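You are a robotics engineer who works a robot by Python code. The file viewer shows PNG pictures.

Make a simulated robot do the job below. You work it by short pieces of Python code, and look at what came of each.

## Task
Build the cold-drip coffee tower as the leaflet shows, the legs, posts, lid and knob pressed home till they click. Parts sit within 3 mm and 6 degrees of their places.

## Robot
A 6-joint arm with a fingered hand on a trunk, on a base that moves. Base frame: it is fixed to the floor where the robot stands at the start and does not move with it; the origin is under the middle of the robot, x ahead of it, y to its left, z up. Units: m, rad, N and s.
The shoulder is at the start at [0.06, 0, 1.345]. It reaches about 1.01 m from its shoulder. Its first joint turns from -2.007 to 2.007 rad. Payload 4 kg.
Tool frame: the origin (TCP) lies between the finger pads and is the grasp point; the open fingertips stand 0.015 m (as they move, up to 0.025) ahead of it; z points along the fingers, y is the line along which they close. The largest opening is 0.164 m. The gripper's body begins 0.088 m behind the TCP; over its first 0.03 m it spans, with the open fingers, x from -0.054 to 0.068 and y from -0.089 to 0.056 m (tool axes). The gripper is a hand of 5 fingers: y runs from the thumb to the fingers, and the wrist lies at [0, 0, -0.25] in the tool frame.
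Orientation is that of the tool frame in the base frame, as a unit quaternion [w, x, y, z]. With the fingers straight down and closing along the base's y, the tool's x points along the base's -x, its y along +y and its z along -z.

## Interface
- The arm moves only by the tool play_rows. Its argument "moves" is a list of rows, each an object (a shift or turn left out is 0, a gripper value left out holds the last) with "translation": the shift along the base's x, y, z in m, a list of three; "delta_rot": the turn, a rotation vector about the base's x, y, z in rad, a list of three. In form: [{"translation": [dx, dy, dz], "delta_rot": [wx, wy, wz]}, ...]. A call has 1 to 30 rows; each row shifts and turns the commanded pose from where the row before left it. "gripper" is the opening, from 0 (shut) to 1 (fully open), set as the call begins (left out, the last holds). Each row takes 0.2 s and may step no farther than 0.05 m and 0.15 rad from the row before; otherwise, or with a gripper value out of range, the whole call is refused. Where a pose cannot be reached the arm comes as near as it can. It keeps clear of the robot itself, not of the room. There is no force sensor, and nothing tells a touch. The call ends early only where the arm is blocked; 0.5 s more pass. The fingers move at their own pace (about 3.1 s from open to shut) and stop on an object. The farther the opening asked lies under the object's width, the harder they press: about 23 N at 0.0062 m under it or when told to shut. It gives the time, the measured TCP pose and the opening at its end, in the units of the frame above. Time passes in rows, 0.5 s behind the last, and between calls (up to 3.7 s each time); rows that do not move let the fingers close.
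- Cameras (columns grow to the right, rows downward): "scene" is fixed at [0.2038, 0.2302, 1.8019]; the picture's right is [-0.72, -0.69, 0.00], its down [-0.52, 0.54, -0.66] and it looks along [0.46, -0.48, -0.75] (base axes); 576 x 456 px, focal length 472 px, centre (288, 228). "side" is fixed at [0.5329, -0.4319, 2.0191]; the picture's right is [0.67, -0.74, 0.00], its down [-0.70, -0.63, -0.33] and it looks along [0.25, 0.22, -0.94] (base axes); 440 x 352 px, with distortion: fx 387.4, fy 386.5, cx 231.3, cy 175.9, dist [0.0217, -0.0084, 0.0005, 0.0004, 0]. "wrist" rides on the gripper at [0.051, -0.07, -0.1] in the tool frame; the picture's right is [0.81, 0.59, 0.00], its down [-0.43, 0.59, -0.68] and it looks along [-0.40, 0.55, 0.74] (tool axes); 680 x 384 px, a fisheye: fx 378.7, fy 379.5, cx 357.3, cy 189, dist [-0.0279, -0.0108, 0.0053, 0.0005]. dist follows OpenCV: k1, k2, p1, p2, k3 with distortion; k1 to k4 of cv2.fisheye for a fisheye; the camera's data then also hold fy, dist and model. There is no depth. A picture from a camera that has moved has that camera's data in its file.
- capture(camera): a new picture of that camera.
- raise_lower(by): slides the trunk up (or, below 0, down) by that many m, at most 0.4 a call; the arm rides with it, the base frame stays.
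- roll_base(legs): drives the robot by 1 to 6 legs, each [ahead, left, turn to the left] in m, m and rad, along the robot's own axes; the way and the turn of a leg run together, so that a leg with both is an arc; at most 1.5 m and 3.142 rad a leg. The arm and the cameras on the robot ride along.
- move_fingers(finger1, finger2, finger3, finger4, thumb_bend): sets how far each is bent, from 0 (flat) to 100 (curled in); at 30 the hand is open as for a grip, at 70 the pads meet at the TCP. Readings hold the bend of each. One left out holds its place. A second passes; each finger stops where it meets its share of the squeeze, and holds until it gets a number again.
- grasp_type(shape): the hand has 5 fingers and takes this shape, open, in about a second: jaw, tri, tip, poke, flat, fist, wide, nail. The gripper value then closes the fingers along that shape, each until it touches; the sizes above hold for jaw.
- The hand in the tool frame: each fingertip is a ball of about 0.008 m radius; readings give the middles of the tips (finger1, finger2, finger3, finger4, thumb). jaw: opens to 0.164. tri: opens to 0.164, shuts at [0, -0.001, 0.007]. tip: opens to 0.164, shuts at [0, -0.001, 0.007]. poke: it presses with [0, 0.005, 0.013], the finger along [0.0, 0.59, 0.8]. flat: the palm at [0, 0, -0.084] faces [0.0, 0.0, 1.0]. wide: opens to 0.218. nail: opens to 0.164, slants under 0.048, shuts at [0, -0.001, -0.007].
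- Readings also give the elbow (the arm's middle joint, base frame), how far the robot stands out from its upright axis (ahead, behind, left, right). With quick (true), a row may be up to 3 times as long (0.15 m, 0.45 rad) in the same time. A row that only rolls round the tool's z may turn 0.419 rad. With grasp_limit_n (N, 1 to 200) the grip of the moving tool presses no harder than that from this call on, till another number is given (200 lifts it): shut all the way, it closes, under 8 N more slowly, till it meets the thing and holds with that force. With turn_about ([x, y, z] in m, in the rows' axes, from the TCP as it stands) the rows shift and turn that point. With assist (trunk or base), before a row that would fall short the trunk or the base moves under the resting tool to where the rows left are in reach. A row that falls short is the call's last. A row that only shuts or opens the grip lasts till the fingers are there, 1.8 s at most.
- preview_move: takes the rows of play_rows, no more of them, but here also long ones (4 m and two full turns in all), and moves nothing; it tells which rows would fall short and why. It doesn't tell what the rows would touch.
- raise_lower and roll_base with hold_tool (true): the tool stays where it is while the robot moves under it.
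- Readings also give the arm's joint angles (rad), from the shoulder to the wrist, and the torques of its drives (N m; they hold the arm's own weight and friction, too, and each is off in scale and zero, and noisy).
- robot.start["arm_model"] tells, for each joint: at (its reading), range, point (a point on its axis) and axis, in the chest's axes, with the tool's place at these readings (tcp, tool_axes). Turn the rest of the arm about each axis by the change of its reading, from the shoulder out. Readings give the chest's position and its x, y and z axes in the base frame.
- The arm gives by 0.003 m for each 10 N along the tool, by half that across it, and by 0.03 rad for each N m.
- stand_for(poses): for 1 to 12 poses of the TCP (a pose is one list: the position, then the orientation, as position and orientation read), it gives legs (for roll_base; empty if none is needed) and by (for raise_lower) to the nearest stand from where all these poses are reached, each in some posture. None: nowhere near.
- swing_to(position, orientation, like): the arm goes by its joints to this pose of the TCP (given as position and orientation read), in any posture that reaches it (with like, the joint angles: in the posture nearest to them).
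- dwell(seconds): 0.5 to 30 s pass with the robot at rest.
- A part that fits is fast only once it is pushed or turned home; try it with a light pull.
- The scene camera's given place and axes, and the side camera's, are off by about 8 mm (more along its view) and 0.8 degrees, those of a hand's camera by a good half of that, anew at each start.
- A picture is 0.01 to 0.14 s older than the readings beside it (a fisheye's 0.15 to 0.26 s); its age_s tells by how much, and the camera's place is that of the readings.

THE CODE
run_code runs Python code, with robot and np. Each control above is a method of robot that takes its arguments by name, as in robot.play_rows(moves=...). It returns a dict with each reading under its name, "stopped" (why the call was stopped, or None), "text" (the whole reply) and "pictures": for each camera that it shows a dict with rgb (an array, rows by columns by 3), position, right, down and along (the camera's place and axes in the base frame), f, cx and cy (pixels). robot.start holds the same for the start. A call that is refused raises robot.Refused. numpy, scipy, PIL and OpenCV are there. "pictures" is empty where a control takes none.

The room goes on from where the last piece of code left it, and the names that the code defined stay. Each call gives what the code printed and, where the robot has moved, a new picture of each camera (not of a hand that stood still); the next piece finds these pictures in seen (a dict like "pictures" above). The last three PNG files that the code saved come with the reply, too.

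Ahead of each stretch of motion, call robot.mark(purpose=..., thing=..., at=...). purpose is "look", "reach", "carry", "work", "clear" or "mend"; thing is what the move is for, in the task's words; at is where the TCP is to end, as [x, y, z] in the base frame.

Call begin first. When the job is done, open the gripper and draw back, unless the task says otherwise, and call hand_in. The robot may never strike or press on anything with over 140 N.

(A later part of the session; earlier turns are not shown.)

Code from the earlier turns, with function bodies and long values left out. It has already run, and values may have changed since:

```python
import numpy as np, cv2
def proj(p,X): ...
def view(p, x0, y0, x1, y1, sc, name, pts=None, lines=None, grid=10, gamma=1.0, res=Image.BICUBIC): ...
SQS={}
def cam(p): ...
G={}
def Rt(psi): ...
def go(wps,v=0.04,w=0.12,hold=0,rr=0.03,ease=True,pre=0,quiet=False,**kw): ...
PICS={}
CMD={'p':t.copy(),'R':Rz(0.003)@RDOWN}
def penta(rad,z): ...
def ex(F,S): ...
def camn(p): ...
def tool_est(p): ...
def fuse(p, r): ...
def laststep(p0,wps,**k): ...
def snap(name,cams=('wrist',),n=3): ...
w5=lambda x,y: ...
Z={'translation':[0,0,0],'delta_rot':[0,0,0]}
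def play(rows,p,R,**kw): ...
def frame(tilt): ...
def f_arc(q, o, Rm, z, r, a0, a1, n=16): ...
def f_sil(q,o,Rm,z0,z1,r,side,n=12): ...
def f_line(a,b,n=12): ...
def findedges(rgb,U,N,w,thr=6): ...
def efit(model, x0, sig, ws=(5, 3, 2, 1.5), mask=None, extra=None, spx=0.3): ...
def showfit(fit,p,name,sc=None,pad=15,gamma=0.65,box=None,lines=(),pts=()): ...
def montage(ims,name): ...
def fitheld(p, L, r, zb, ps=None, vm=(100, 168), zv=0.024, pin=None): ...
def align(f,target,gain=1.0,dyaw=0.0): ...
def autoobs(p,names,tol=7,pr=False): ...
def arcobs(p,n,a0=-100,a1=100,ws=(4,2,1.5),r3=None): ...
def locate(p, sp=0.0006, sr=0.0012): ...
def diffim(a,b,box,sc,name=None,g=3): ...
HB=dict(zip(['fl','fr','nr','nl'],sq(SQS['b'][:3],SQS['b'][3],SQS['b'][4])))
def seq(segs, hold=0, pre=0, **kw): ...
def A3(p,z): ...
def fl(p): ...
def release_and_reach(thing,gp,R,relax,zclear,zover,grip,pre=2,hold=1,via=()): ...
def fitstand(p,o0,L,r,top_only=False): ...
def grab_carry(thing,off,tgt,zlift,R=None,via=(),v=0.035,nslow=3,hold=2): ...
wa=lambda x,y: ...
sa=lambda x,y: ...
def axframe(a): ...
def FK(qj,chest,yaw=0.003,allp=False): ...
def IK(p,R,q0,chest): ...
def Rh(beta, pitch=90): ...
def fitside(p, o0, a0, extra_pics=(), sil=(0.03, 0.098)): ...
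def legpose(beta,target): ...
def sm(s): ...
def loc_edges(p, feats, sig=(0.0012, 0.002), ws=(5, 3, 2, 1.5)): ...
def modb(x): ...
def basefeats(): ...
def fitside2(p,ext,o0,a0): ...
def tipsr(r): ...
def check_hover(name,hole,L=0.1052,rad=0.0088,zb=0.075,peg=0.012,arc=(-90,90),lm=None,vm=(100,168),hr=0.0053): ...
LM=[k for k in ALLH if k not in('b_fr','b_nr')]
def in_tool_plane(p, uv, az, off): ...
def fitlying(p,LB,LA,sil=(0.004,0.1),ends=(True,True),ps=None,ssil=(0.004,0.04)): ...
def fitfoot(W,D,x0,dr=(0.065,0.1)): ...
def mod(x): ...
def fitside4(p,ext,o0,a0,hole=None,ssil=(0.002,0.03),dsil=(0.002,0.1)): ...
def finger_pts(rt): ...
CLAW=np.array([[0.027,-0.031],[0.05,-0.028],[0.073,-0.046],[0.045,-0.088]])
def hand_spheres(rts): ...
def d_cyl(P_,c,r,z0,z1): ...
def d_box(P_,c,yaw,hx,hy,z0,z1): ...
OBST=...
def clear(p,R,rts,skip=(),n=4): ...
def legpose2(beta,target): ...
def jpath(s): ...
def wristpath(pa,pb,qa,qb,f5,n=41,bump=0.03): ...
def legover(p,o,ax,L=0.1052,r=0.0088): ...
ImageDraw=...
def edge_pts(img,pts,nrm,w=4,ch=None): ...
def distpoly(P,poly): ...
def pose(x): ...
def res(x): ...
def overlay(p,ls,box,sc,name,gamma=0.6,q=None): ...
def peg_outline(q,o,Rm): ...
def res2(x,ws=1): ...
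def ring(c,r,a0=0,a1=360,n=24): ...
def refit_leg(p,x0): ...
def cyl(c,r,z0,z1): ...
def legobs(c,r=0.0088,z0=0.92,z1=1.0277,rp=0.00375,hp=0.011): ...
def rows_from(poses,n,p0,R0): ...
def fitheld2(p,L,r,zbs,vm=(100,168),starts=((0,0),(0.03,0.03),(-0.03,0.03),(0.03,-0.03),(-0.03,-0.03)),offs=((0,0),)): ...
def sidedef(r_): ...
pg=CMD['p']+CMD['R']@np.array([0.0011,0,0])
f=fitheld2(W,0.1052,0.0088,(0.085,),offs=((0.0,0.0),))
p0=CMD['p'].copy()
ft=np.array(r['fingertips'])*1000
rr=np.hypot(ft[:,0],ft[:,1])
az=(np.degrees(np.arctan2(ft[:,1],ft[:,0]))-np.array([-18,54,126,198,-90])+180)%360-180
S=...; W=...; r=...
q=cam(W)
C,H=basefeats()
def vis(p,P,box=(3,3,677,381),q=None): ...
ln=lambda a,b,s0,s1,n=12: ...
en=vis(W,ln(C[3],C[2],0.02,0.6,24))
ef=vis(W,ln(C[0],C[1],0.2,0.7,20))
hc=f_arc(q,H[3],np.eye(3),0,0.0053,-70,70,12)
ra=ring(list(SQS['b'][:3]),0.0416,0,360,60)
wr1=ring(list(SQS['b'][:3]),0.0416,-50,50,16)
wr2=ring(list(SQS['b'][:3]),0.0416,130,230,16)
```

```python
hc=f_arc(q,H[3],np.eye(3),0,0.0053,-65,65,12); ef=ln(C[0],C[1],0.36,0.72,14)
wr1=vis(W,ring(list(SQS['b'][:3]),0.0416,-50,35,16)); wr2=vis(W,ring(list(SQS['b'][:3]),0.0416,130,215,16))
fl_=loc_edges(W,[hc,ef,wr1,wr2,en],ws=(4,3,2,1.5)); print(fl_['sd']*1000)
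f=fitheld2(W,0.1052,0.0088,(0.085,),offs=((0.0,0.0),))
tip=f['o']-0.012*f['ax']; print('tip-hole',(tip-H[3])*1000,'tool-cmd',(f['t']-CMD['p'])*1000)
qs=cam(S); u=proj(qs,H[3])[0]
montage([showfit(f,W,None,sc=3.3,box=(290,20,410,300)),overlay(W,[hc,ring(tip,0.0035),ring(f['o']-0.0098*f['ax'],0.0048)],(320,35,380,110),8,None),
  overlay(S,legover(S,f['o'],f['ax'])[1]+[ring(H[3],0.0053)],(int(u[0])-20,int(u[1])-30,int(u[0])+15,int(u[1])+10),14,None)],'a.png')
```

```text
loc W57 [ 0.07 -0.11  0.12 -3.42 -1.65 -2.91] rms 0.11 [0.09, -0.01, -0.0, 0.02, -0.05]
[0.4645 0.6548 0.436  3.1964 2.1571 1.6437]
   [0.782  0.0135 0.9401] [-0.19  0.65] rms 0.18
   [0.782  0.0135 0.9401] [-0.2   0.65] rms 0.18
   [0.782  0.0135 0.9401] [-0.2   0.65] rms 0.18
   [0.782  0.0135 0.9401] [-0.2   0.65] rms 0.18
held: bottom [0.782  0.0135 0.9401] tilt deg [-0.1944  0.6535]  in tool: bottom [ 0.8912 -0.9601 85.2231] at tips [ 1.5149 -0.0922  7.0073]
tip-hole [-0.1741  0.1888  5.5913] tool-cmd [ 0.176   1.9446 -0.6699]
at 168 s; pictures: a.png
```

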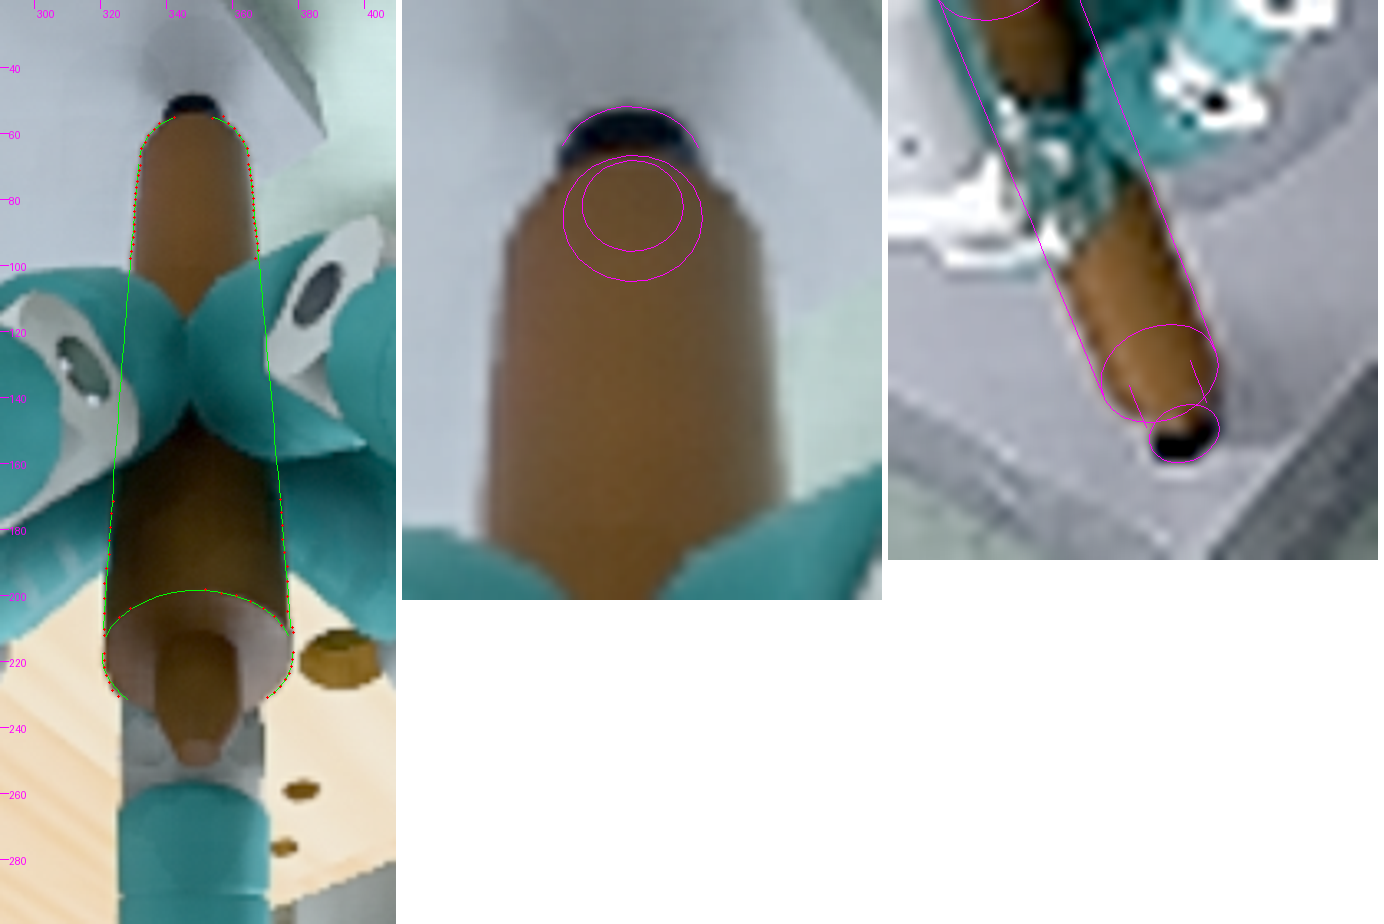

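```python
pn,Rn=align(f,H[3]+[0,0,0.0]); print(pn,CMD['p'])
r=seq([([(pn+[0,0,0.015],Rn)],dict(v=0.003,ease=False)),([(pn+[0,0,0.004],Rn)],dict(v=0.0028,ease=False))]); sidedef(r)
robot.mark(purpose='work',thing='fourth leg',at=[float(x) for x in pn])
r=go([(pn+[0,0,-0.004],Rn)],v=0.002,ease=False,pre=1,hold=2,grasp_limit_n=20); sidedef(r)
W=snap('58',('wrist',))
q=cam(W); fl_=loc_edges(W,[ef,vis(W,wr1),vis(W,wr2),vis(W,en)],ws=(4,3,2,1.5))
f=fitheld2(W,0.1052,0.0088,(0.083,),offs=((0.001,0.0),)); print('shoulder-hole',(f['o']-H[3])*1000,'tool-cmd',(f['t']-CMD['p'])*1000); showfit(f,W,'a.png',sc=4)
```

```text
[0.7836 0.0116 1.0084] [0.7831 0.0129 1.026 ]
t 169.4 cmd [0.7836 0.0116 1.0124] read-cmd [ 1.3  1.2 -0.9] rot [-2.   1.8 -1.8] gap 0.0132
   bend [67.0, 66.0, 67.0, 68.0, 67.0] tq [-0.63, -25.28, -0.35, -7.39, -0.03, 0.0, -0.08] q [-0.674, 0.834, 0.0, 1.625, 0.017, 0.675, -1.154] chest [0.2776, -0.3461, 1.3446]
   r [14.7 14.7 14.4 14.2 12.9] side [-0.7 -0.8  0.1  0.   0.7] z [6.5 7.  5.9 6.3 6.1]
t 170.9 cmd [0.7836 0.0116 1.0044] read-cmd [1.3 1.6 3.4] rot [ 0.3  0.1 -1.8] gap 0.0136
   bend [68.0, 67.0, 67.0, 68.0, 67.0] tq [-1.09, -20.12, -0.16, -6.01, 0.14, -0.2, -0.13] q [-0.672, 0.848, 0.0, 1.618, 0.019, 0.67, -1.157] chest [0.2762, -0.346, 1.3443]
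   r [13.8 16.2 14.5 12.7 12.1] side [-0.3 -0.8 -0.8 -0.5 -0.5] z [4.9 6.8 6.  4.1 5.9]
   snap 58 cam-cmd [-0.1  0.8  3.6] rot [ 0.5 -1.5 -1. ]
  loc W58 [ 0.37 -0.87  0.78  1.12 -0.91  0.34] rms 0.12 [0.06, 0.09, 0.12, 0.01]
   [0.7822 0.0123 0.9236] [0.06 0.76] rms 0.22
   [0.7824 0.0127 0.9225] [-0.2   0.11] rms 0.22
   [0.7822 0.0123 0.9236] [0.06 0.77] rms 0.22
   [0.7824 0.0127 0.9225] [-0.2   0.11] rms 0.22
held: bottom [0.7822 0.0123 0.9236] tilt deg [0.0609 0.7551]  in tool: bottom [ 1.7725 -1.4279 83.1975] at tips [1.3937 0.5327 7.0262]
shoulder-hole [-0.076  -0.8615  1.0966] tool-cmd [0.1578 1.4253 2.4184]
at 171 s; pictures: scene, wrist, side, a.png
```

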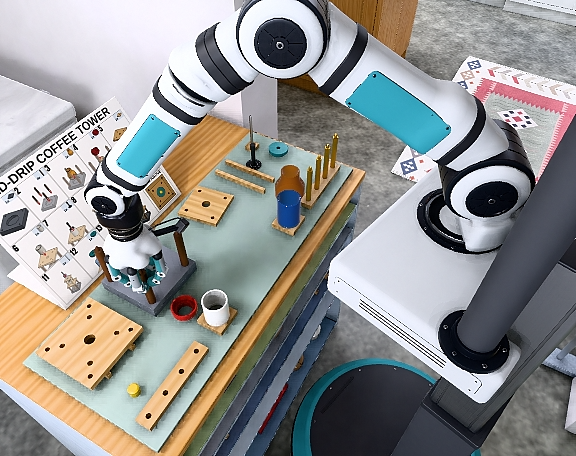

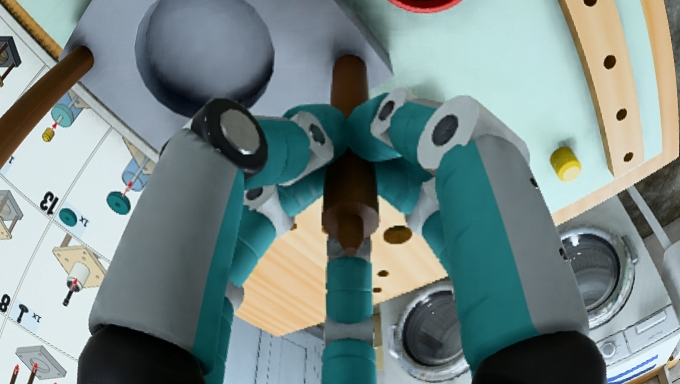

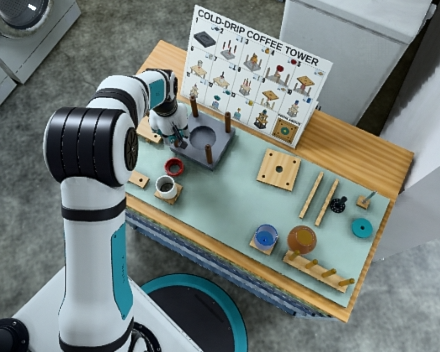

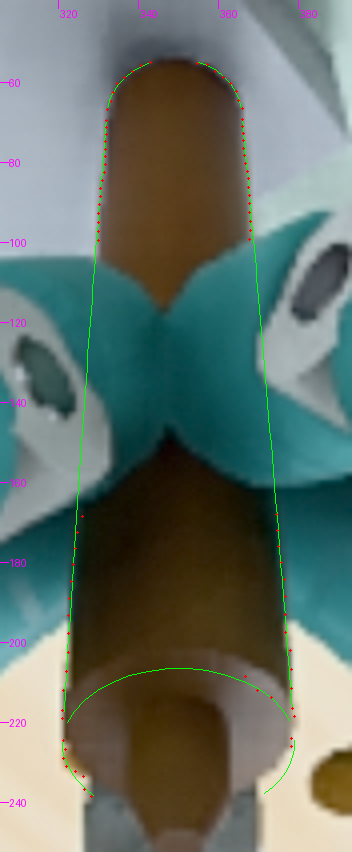

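```python
r=go([(pn+[0,0,0.0022],Rn)],v=0.0021,ease=False,hold=2); sidedef(r)
W=snap('59',('wrist',))
fl_=loc_edges(W,[ef,vis(W,wr1),vis(W,wr2),vis(W,en)],ws=(4,3,2,1.5))
f=fitheld2(W,0.1052,0.0088,(0.085,),offs=((0.001,0.0),)); print('shoulder-hole',(f['o']-H[3])*1000,'tool-cmd',(f['t']-CMD['p'])*1000); showfit(f,W,'a.png',sc=4)
```

```text
t 172.0 cmd [0.7836 0.0116 1.0106] read-cmd [ 1.2  1.2 -3. ] rot [-2.   1.8 -1.8] gap 0.0132
   bend [68.0, 67.0, 67.0, 68.0, 67.0] tq [-0.93, -28.31, -0.15, -8.43, 0.01, 0.46, -0.07] q [-0.672, 0.84, 0.0, 1.628, 0.019, 0.668, -1.157] chest [0.2781, -0.3444, 1.3434]
   r [13.8 16.2 14.5 13.7 12.1] side [-0.3 -0.8 -0.8  0.4 -0.5] z [4.9 6.8 6.  5.4 5.9]
   snap 59 cam-cmd [-0.2  0.1 -2.3] rot [ 0.1 -1.1 -1.1]
  loc W59 [ 0.63 -0.41  0.79  0.62 -1.17  1.27] rms 0.11 [0.06, 0.07, 0.09, 0.04]
   [0.7824 0.0128 0.9222] [-0.29  0.07] rms 0.21
   [0.7824 0.0128 0.9222] [-0.29  0.07] rms 0.21
   [0.7824 0.0128 0.9222] [-0.29  0.07] rms 0.21
   [0.7816 0.0107 0.9277] [-1.82 -0.76] rms 0.39
held: bottom [0.7824 0.0128 0.9222] tilt deg [-0.2895  0.0652]  in tool: bottom [ 1.0851 -0.7949 84.9394] at tips [1.4761 0.3004 7.0087]
shoulder-hole [ 0.0918 -0.3975 -0.2811] tool-cmd [-0.12    1.2325 -3.4272]
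at 172 s; pictures: scene, wrist, side, a.png
```

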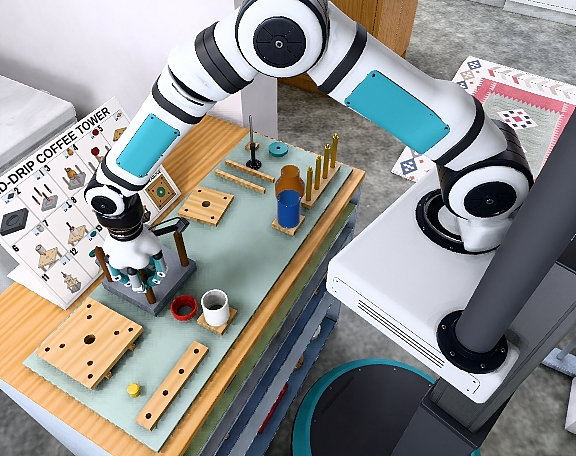

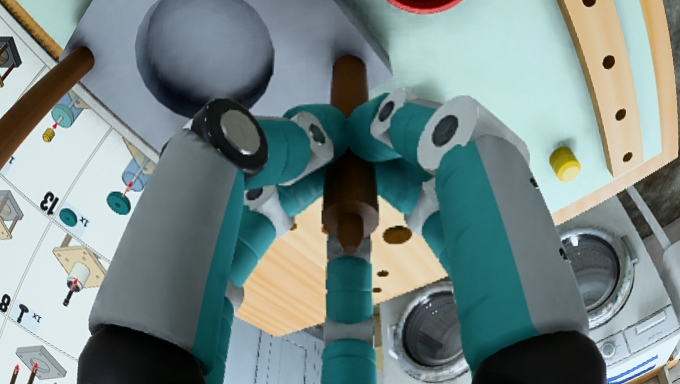

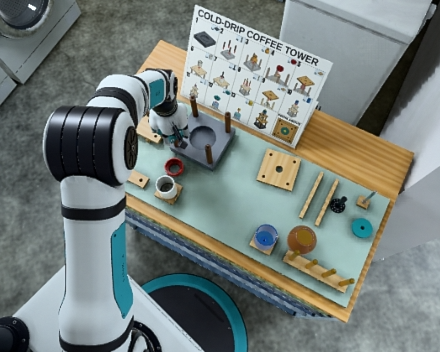

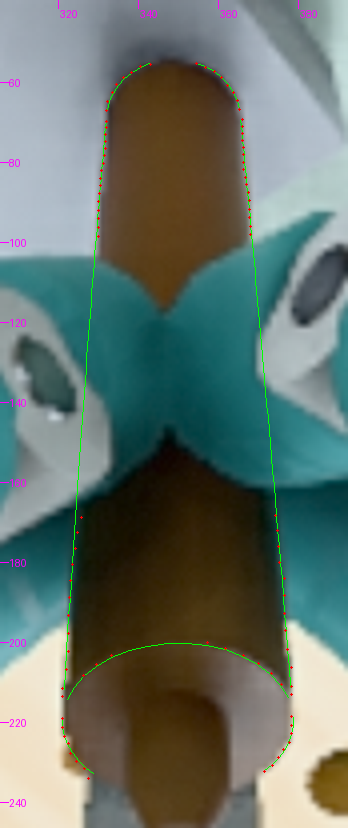

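```python
OBST['leg_nl']=legobs(HB['nl']); OBST.pop('leg4',None)
for k in ['b_fl','b_nl']:
    if k in LM: LM.remove(k)
print(list(PICS.keys())[:14]); print({k:np.round(v,4) for k,v in G.items()})
S=snap('60',('scene',)); D=snap('60',('side',))
def crop(p,X,half,sc,gamma=0.8,ls=()):
    q=camn(p) if p.get('model')=='fisheye' else cam(p); u=proj(q,np.array(X,float))[0]; H_,W_=p['rgb'].shape[:2]
    x0,y0=int(np.clip(u[0]-half,0,W_-2*half)),int(np.clip(u[1]-half,0,H_-2*half))
    im=overlay(p,ls,(x0,y0,x0+2*half,y0+2*half),sc,None,gamma=gamma); d=ImageDraw.Draw(im); d.text((3,3),'%s x0=%d y0=%d sc=%d'%(p['name'],x0,y0,sc),fill=(255,0,0)); return im
Xc=[0.805,-0.453,0.94]
ims=[crop(S,Xc,36,9),crop(D,Xc,30,11)]
for k,pp in PICS.items():
    if pp.get('model')=='fisheye':
        q=cam(pp); d_=np.array(Xc)-q['position']
        if d_@q['along']>0.3*np.linalg.norm(d_):
            u=proj(q,np.array(Xc))[0]
            if 0<u[0]<680 and 0<u[1]<384: print(k,np.round(u),np.round(np.linalg.norm(d_),3))
montage(ims,'a.png')
```

```text
['W0', 'W1', 'W2', 'S2', 'W3', 'S3', 'D3', 'W4', 'S4', 'D4', 'W5', 'W5b', 'W6', 'W7']
{'leg1top': array([0.6309, 0.0185, 1.0097]), 'leg2top': array([0.6185, 0.0675, 1.0087]), 'leg3top': array([0.6065, 0.1162, 1.0083]), 'leg4top': array([0.5949, 0.1646, 1.0073]), 'leg1bot': array([0.6305, 0.0198, 0.9056]), 'leg2bot': array([0.6183, 0.0681, 0.9059]), 'leg3bot': array([0.6062, 0.1162, 0.9065]), 'leg4bot': array([0.5937, 0.1651, 0.906 ]), 'cuptop': array([ 0.6619, -0.0656,  0.9644]), 'cupbot': array([ 0.6633, -0.0646,  0.9038]), 'funtop': array([ 0.7261, -0.0279,  0.9148]), 'funbot': array([ 0.7264, -0.0275,  0.8922]), 'knobtop': array([0.657 , 0.1533, 0.9089]), 'rack_nl': array([0.5734, 0.1759, 0.9007]), 'rack_nr': array([ 0.6179, -0.0014,  0.9006]), 'base_nl':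 array([0.762 , 0.0226, 0.9226]), 'post1top': array([ 0.7516, -0.465 ,  1.0086]), 'post2top': array([ 0.7637, -0.513 ,  1.0092]), 'post3top': array([ 0.7755, -0.5613,  1.0096]), 'post4top': array([ 0.7871, -0.6097,  1.0101]), 'post1bot': array([ 0.7506, -0.4654,  0.9057]), 'post2bot': array([ 0.7638, -0.5137,  0.9051]), 'post3bot': array([ 0.7757, -0.5616,  0.9057]), 'post4bot': array([ 0.7874, -0.6097,  0.9066]), 'tanktop': array([ 0.7387, -0.3753,  0.9842]), 'tankbot': array([ 0.7401, -0.3756,  0.9035]), 'cartop': array([ 0.8047, -0.4532,  0.9783]), 'plutop': array([ 0.9648, -0.4704,  0.9707]), 'plubot': array([ 0.9658, -0.4709,  0.8948]), 'rodtop': array([ 1.0197, -0.5195,  1.0109]), 'rodbot': array([ 1.0229, -0.5209,  0.9037]), 'mat_nr': array([ 0.7519, -0.6617,  0.8838]), 'bench_nr': array([ 0.7236, -0.6883,  0.8764]), 'mat_nl': array([0.5383, 0.1891, 0.8871]), 'mat_fl': array([0.8738, 0.2749, 0.8891])}
W0 [ 70. 204.] 0.666
W1 [331. 262.] 0.573
at 172 s; pictures: a.png
```

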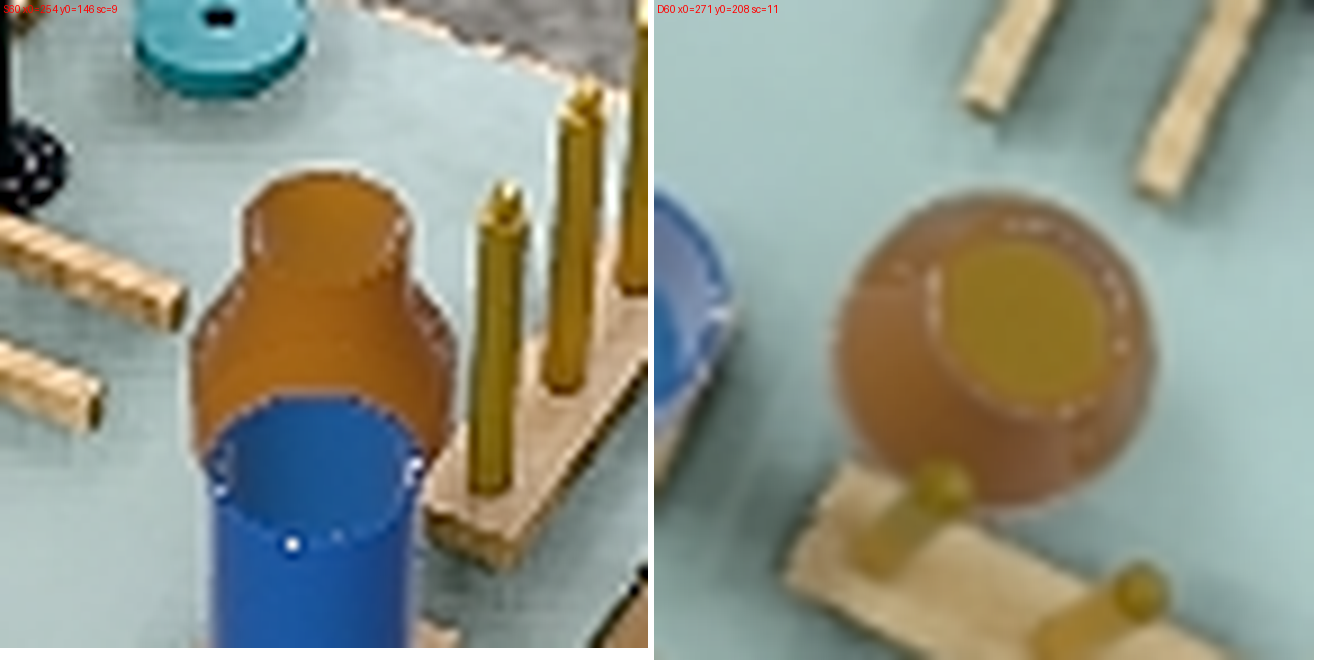

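```python
for rt in (0.015,0.025,0.031,0.038,0.05,0.09): print(rt,np.round(finger_pts(rt)*1000,1).tolist())
print('claw',np.round(CLAW*1000,1).tolist())
def revol(q,c,prof,n=48):
    # outline of a body of revolution: returns 3D rings + silhouette lines
    ls=[ring([c[0],c[1],z],r_,0,360,n) for z,r_ in prof]
    return ls
prof=[(0.891,0.038),(0.937,0.038),(0.962,0.023),(0.978,0.0245)]
cc=(0.805,-0.453)
montage([crop(S,Xc,36,10,ls=revol(cam(S),cc,prof)),crop(D,Xc,30,12,ls=revol(cam(D),cc,prof))],'a.png')
# leaflet pictures of the carafe and the funnel
view(PICS['W46'],140,0,330,140,7,'b.png',grid=20,gamma=1.3)
```

```text
0.015 [[15.0, 6.5], [31.6, -7.1], [46.9, -36.1], [45.0, -88.0]]
0.025 [[25.0, 6.5], [41.5, -7.7], [56.0, -37.3], [45.0, -88.0]]
0.031 [[31.0, 6.5], [47.4, -8.1], [61.2, -38.1], [45.0, -88.0]]
0.038 [[38.0, 6.5], [52.7, -9.0], [64.2, -39.5], [45.0, -88.0]]
0.05 [[50.0, 6.5], [61.8, -10.5], [69.4, -42.0], [45.0, -88.0]]
0.09 [[90.0, 6.5], [88.0, -15.0], [76.0, -45.5], [45.0, -88.0]]
claw [[27.0, -31.0], [50.0, -28.0], [73.0, -46.0], [45.0, -88.0]]
at 172 s; pictures: a.png, b.png
```

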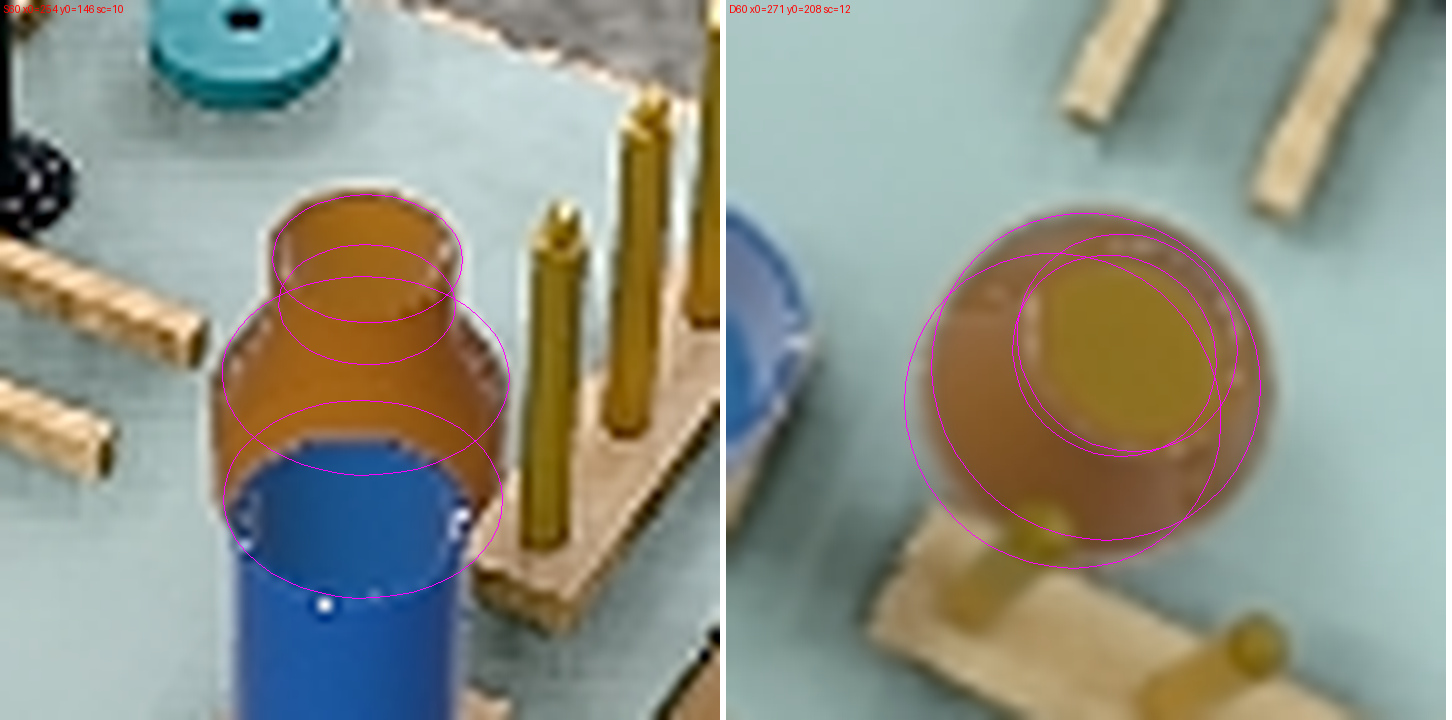

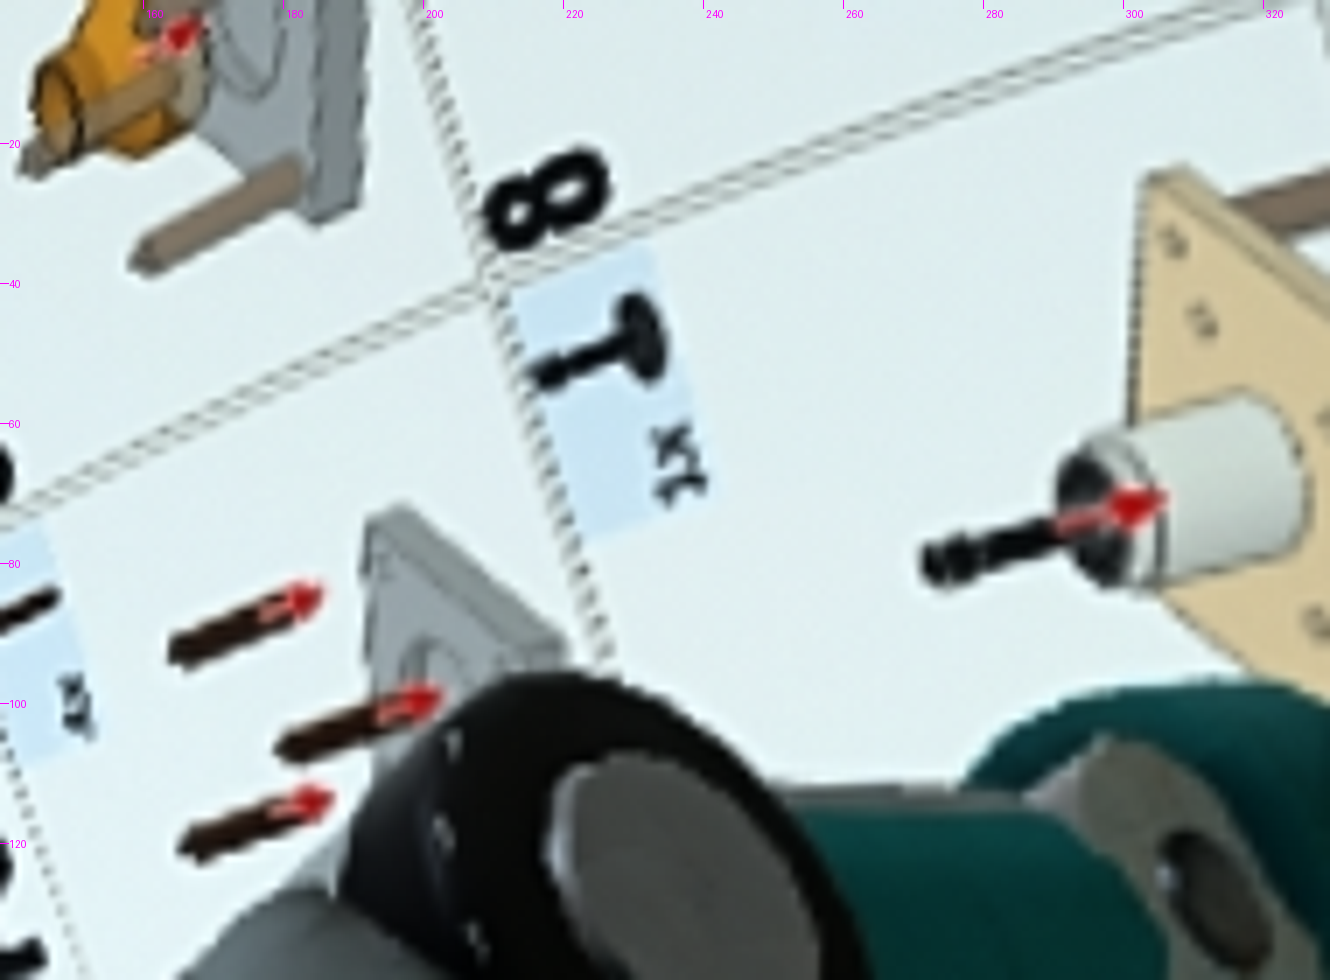

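```python
POST=[np.array([0.7511,-0.4652]),np.array([0.7637,-0.5133]),np.array([0.7756,-0.5614]),np.array([0.7873,-0.6097])]
for i,c in enumerate(POST): OBST['post%d'%(i+1)]=legobs(c,0.007,0.9,1.0095,0.0035,0.011)
OBST['tank']=cyl([0.7394,-0.3755],0.029,0.89,0.985)
OBST['plunger']=lambda P,a=cyl([0.9653,-0.4706],0.024,0.89,0.9),b=cyl([0.9653,-0.4706],0.008,0.89,0.973):np.minimum(a(P),b(P))
OBST['rod']=cyl([1.021,-0.52],0.005,0.89,1.015)
for psi in range(-40,75,4):
    a=clear(np.array([0.8055,-0.4525,0.975]),Rt(psi),[0.037]*5,n=2); b=clear(np.array([0.8055,-0.4525,0.975]),Rt(psi),[0.030]*5,n=2)
    c=clear(np.array([0.8523,-0.0292,0.992]),Rt(psi),[0.039]*5,n=2)
    print(psi,a,b,c)
p=PICS['W57']; cb=SQS['b'][:3]
ls=[ring(cb,0.0416,n=60)]+[ring([cb[0],cb[1],z],r_,n=60) for z,r_ in ((0.9125,0.0385),)]
overlay(p,ls,(130,0,300,120),8,'a.png',gamma=0.7)
p=PICS['W46']
overlay(p,ls,(530,0,680,120),8,'b.png',gamma=0.6)
```

```text
-40 [('post2', -4.6), ('post1', 15.8)] [('post2', -3.1), ('post1', 15.2)] [('leg_nr', 0.1), ('leg_nl', 1.1)]
-36 [('post2', -5.8), ('post1', 12.2)] [('post2', -4.3), ('post1', 11.9)] [('leg_nr', -2.2), ('leg_nl', 4.2)]
-32 [('post2', -5.6), ('post1', 8.6)] [('post2', -4.1), ('post1', 8.5)] [('leg_nr', -3.2), ('leg_nl', 7.8)]
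-28 [('post2', -4.1), ('post1', 5.0)] [('post2', -2.6), ('post1', 5.0)] [('leg_nr', -2.8), ('leg_fr', 5.0)]
-24 [('post2', -1.3), ('post1', 1.3)] [('post2', 0.1), ('post1', 1.3)] [('leg_nr', -1.0), ('leg_fr', 1.5)]
-20 [('post1', -2.4), ('post2', 2.4)] [('post1', -2.4), ('post2', 3.4)] [('leg_fr', -1.2), ('leg_nr', 1.8)]
-16 [('post1', -6.2), ('post2', 6.4)] [('post1', -6.1), ('post2', 7.1)] [('leg_fr', -2.9), ('leg_nr', 5.3)]
-12 [('post1', -10.0), ('post2', 10.6)] [('post1', -9.9), ('post2', 11.0)] [('leg_fr', -3.2), ('leg_fl', 7.5)]
-8 [('post1', -13.8), ('tank', 11.4)] [('post1', -13.7), ('post2', 15.1)] [('leg_fr', -2.0), ('leg_fl', 3.9)]
-4 [('post1', -15.7), ('tank', 10.0)] [('post1', -14.5), ('tank', 14.0)] [('leg_fr', 0.3), ('leg_fl', 0.9)]
0 [('post1', -12.2), ('tank', 9.1)] [('post1', -12.1), ('tank', 13.3)] [('leg_fl', -1.2), ('leg_fr', 3.5)]
4 [('post1', -8.4), ('tank', 8.7)] [('post1', -8.2), ('tank', 13.0)] [('leg_fl', -2.2), ('leg_fr', 7.3)]
8 [('post1', -4.6), ('tank', 8.9)] [('post1', -4.5), ('tank', 13.1)] [('leg_fl', -1.8), ('leg_nl', 5.6)]
12 [('post1', -0.7), ('tank', 9.7)] [('post1', -0.8), ('tank', 13.7)] [('leg_fl', -0.1), ('leg_nl', 2.3)]
16 [('post1', 2.9), ('post2', 9.5)] [('post1', 2.9), ('post2', 10.0)] [('leg_nl', -0.3), ('leg_fl', 2.6)]
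20 [('post2', 5.3), ('post1', 6.5)] [('post2', 6.1), ('post1', 6.5)] [('leg_nl', -1.9), ('leg_fl', 6.0)]
24 [('post2', 1.4), ('post1', 10.1)] [('post2', 2.5), ('post1', 10.0)] [('leg_nl', -2.1), ('leg_nr', 6.9)]
28 [('post2', -2.1), ('post1', 13.7)] [('post2', -0.7), ('post1', 13.3)] [('leg_nl', -1.1), ('leg_nr', 3.2)]
32 [('post2', -4.6), ('post1', 15.8)] [('post2', -3.1), ('post1', 15.2)] [('leg_nr', 0.1), ('leg_nl', 1.1)]
36 [('post2', -5.8), ('post1', 12.2)] [('post2', -4.3), ('post1', 11.9)] [('leg_nr', -2.2), ('leg_nl', 4.2)]
40 [('post2', -5.6), ('post1', 8.6)] [('post2', -4.1), ('post1', 8.5)] [('leg_nr', -3.2), ('leg_nl', 7.8)]
44 [('post2', -4.1), ('post1', 5.0)] [('post2', -2.6), ('post1', 5.0)] [('leg_nr', -2.8), ('leg_fr', 5.0)]
48 [('post2', -1.3), ('post1', 1.3)] [('post2', 0.1), ('post1', 1.3)] [('leg_nr', -1.0), ('leg_fr', 1.5)]
52 [('post1', -2.4), ('post2', 2.4)] [('post1', -2.4), ('post2', 3.4)] [('leg_fr', -1.2), ('leg_nr', 1.8)]
56 [('post1', -6.2), ('post2', 6.4)] [('post1', -6.1), ('post2', 7.1)] [('leg_fr', -2.9), ('leg_nr', 5.3)]
60 [('post1', -10.0), ('post2', 10.6)] [('post1', -9.9), ('post2', 11.0)] [('leg_fr', -3.2), ('leg_fl', 7.5)]
64 [('post1', -13.8), ('tank', 11.4)] [('post1', -13.7), ('post2', 15.1)] [('leg_fr', -2.0), ('leg_fl', 3.9)]
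68 [('post1', -15.7), ('tank', 10.0)] [('post1', -14.5), ('tank', 14.0)] [('leg_fr', 0.3), ('leg_fl', 0.9)]
72 [('post1', -12.2), ('tank', 9.1)] [('post1', -12.1), ('tank', 13.3)] [('leg_fl', -1.2), ('leg_fr', 3.5)]
at 172 s; pictures: a.png, b.png
```

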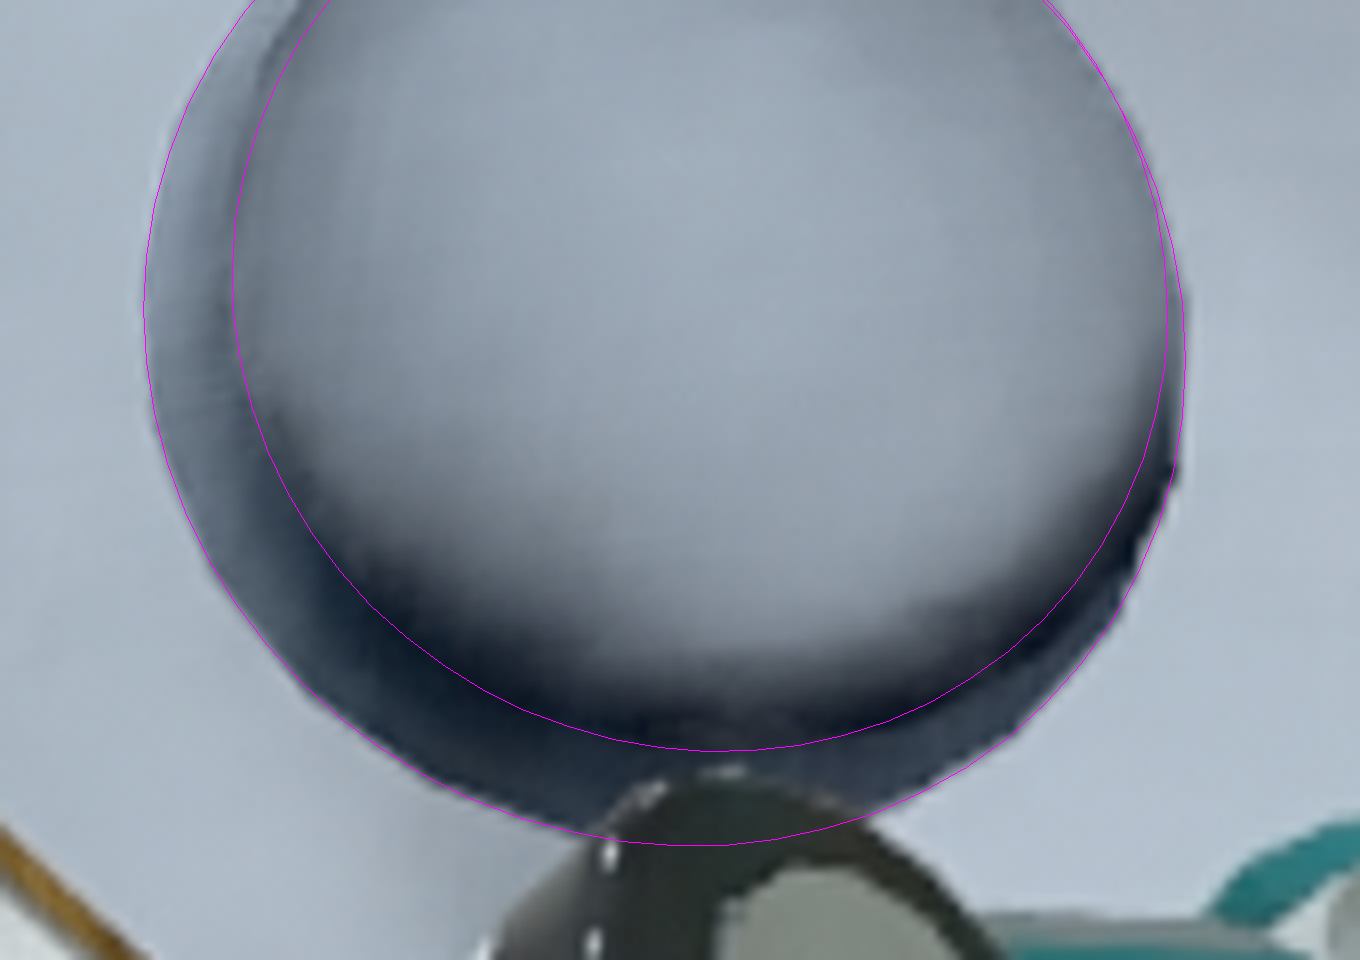

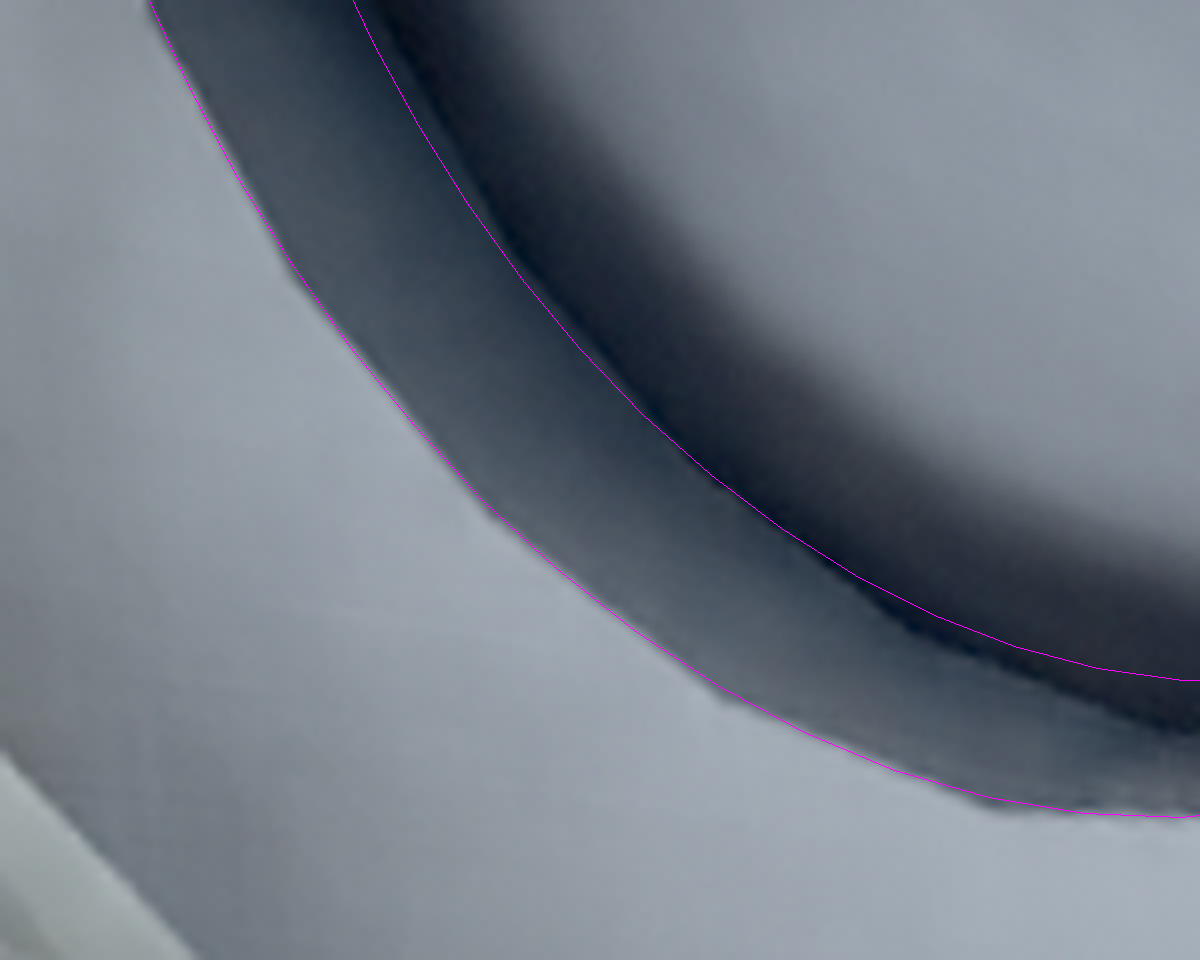

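```python
robot.mark(purpose='clear',thing='fourth leg',at=[0.7836,0.0116,1.075])
p0=CMD['p'].copy(); pc=np.array([0.8055,-0.4525,1.046])
r=play([{'translation':[0,0,-0.002]}]+[Z]*2,p0+[0,0,-0.002],CMD['R'],gripper=0.35)
sidedef(r)
robot.mark(purpose='reach',thing='carafe',at=[0.8055,-0.4525,0.978])
r=go([(p0+[0,0,0.068],Rt(14)),(np.array([0.80,-0.25,1.082]),Rt(17)),(pc+[-0.001,0.025,0.022],Rt(19)),(pc,Rt(19))],v=0.04,hold=2,rr=0.02); sidedef(r)
W,S,D=snap('61',('wrist','scene','side'))
```

```text
t 173.1 cmd [0.7836 0.0116 1.0086] read-cmd [0.7 2.  1.2] rot [-2.   1.8 -1.8] gap 0.0308
   bend [64.0, 63.0, 63.0, 64.0, 63.0] tq [-0.59, -24.39, -0.1, -7.7, 0.04, 0.1, -0.1] q [-0.674, 0.841, 0.0, 1.623, 0.017, 0.672, -1.155] chest [0.2773, -0.3468, 1.3449]
   r [21.4 22.1 22.5 21.8 21.9] side [ 1.3  0.1 -0.7 -0.3  0.7] z [5.9 6.2 5.2 5.2 6.1]
t 177.6 cmd [ 0.8055 -0.4525  1.046 ] read-cmd [0.2 1.3 0.6] rot [ 3.   6.6 -6.2] gap 0.0568
   bend [56.0, 56.0, 56.0, 56.0, 56.0] tq [-1.19, -19.83, -0.46, -7.2, -0.13, 0.11, -0.01] q [0.216, 0.592, 0.0, 1.976, 0.003, 0.578, -2.115] chest [0.2772, -0.3487, 1.344]
   r [37.7 36.2 37.1 36.5 35.4] side [ 1.  -0.8 -0.9 -0.6 -0.2] z [6.2 6.  7.1 7.  6.9]
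   snap 61 cam-cmd [-0.5  0.6  1.4] rot [ 4.8  5.1 -4.7]
at 178 s; pictures: scene, wrist, side
```

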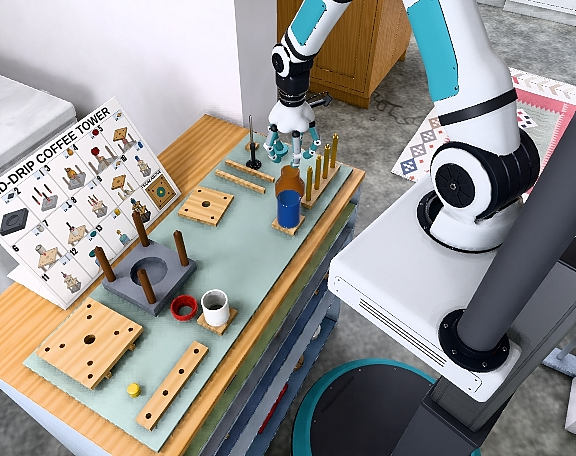

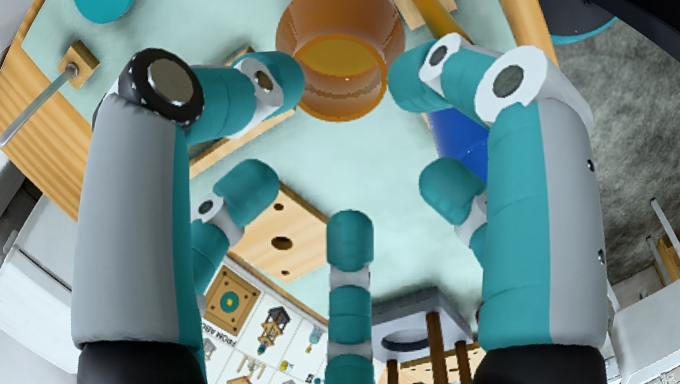

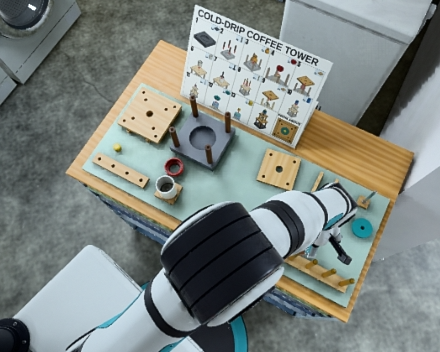

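```python
autoobs(W,[k for k in LM if k[0]=='u']); locate(W)
q=camn(W); t,R=tool_est(W); print('tool-cmd',(t-CMD['p'])*1000)
ls=[ring([0.8055,-0.4525,0.9783],0.0245,n=48),ring([0.8055,-0.4525,0.935],0.04,n=48)]+sum([legover(W,np.array([c[0],c[1],0.9055]),np.array([0,0,1.]),0.104,0.007)[1] for c in POST[:2]],[])
overlay(W,ls,(260,0,480,140),7,'a.png',gamma=0.8)
```

```text
obs W61 {'u_fl': [-0.4, 0.2], 'u_nr': [-0.2, 0.3]}
  locate W61 [ 0.07 -0.15  0.02 -0.31 -0.42  0.28] rms 0.09 []
tool-cmd [-0.311   0.8629  0.8409]
at 178 s; pictures: a.png
```

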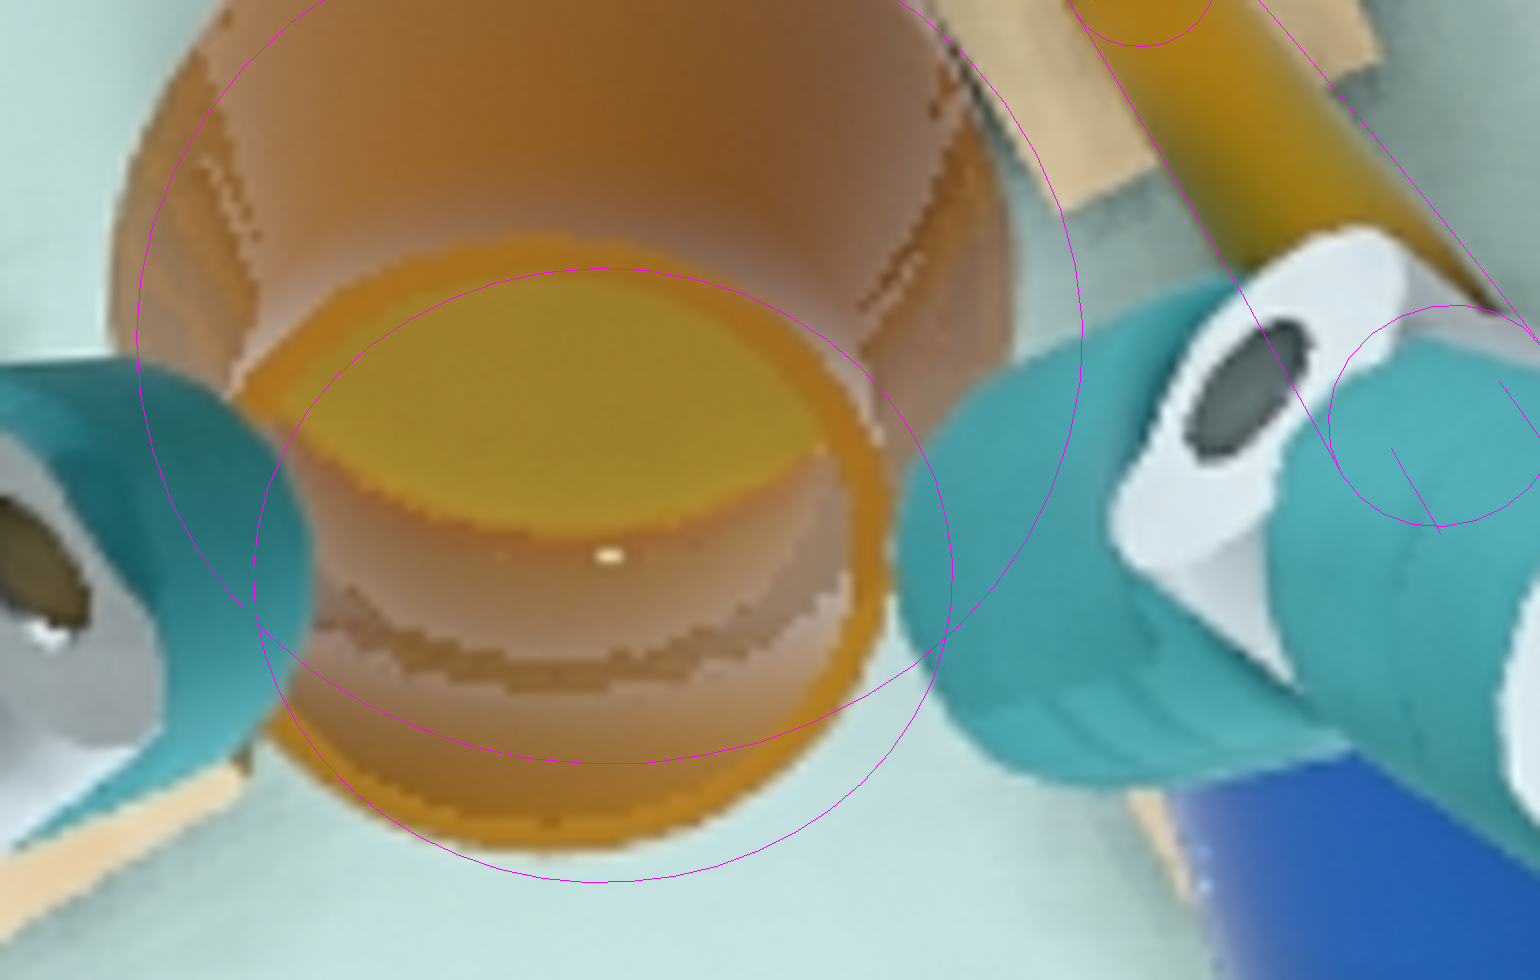

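```python
S60,D60=PICS['S60'],PICS['D60']; I3=np.eye(3)
qs,qd=cam(S60),cam(D60)
x0=[0.8095,-0.4535,0.9783,0.0245,0.022,0.040,0.936]
def mod(x):
    o=np.array([x[0],x[1],x[2]]); ob=np.array([x[0],x[1],x[6]])
    return [(W,q,f_arc(q,o,I3,0,x[3],130,225,20)),(W,q,f_arc(q,o,I3,0,x[3],-45,45,14),0.6),(W,q,f_arc(q,o,I3,0,x[4],-40,40,14)),
            (S60,qs,f_arc(qs,o,I3,0,x[3],90,270,14)),
            (W,q,f_arc(q,ob,I3,0,x[5],55,80,6)),(W,q,f_arc(q,ob,I3,0,x[5],-80,-55,6)),
            (S60,qs,f_arc(qs,ob,I3,0,x[5],85,110,4),0.6),(S60,qs,f_arc(qs,ob,I3,0,x[5],-110,-85,4),0.6),(D60,qd,f_arc(qd,ob,I3,0,x[5],70,290,20),0.6)]
fc=efit(mod,x0,[.004,.004,.003,.002,.002,.002,.005],ws=(4,3,2,1.5)); print(fc['x'],fc['sd']*1000,fc['rms'],fc['mean'])
montage([showfit(fc,W,None,sc=5),showfit(fc,S60,None,sc=9),showfit(fc,D60,None,sc=10)],'a.png')
def modp(x):
    o=np.array([x[0],x[1],0.9055]); F=[]
    F+=[(W,q,f_sil(q,o,I3,0.015,0.05,x[2],s,10)) for s in (1,-1)]
    F+=[(S60,qs,f_sil(qs,o,I3,0.05,0.095,x[2],s,8),0.7) for s in (1,-1)]
    return F
fp=efit(modp,[0.7521,-0.4652,0.007],[.003,.003,.0005],ws=(3,2,1.5)); print(fp['x'],fp['sd']*1000,fp['rms'],fp['mean'])
montage([showfit(fp,W,None,sc=8),showfit(fp,S60,None,sc=10)],'b.png')
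```

```text
[ 0.8092 -0.455   0.9759  0.0248  0.0218  0.0398  0.9253] [0.0787 0.1449 0.3166 0.0699 0.0744 0.1229 1.2896] 0.13712899257908237 [0.07, -0.04, -0.05, -0.08, -0.07, 0.11, 0.17, -0.08, 0.0]
[ 0.7521 -0.4661  0.0066] [0.313  0.8062 0.0949] 0.11940804591767186 [-0.05, -0.0, 0.12, -0.04]
at 178 s; pictures: a.png, b.png
```

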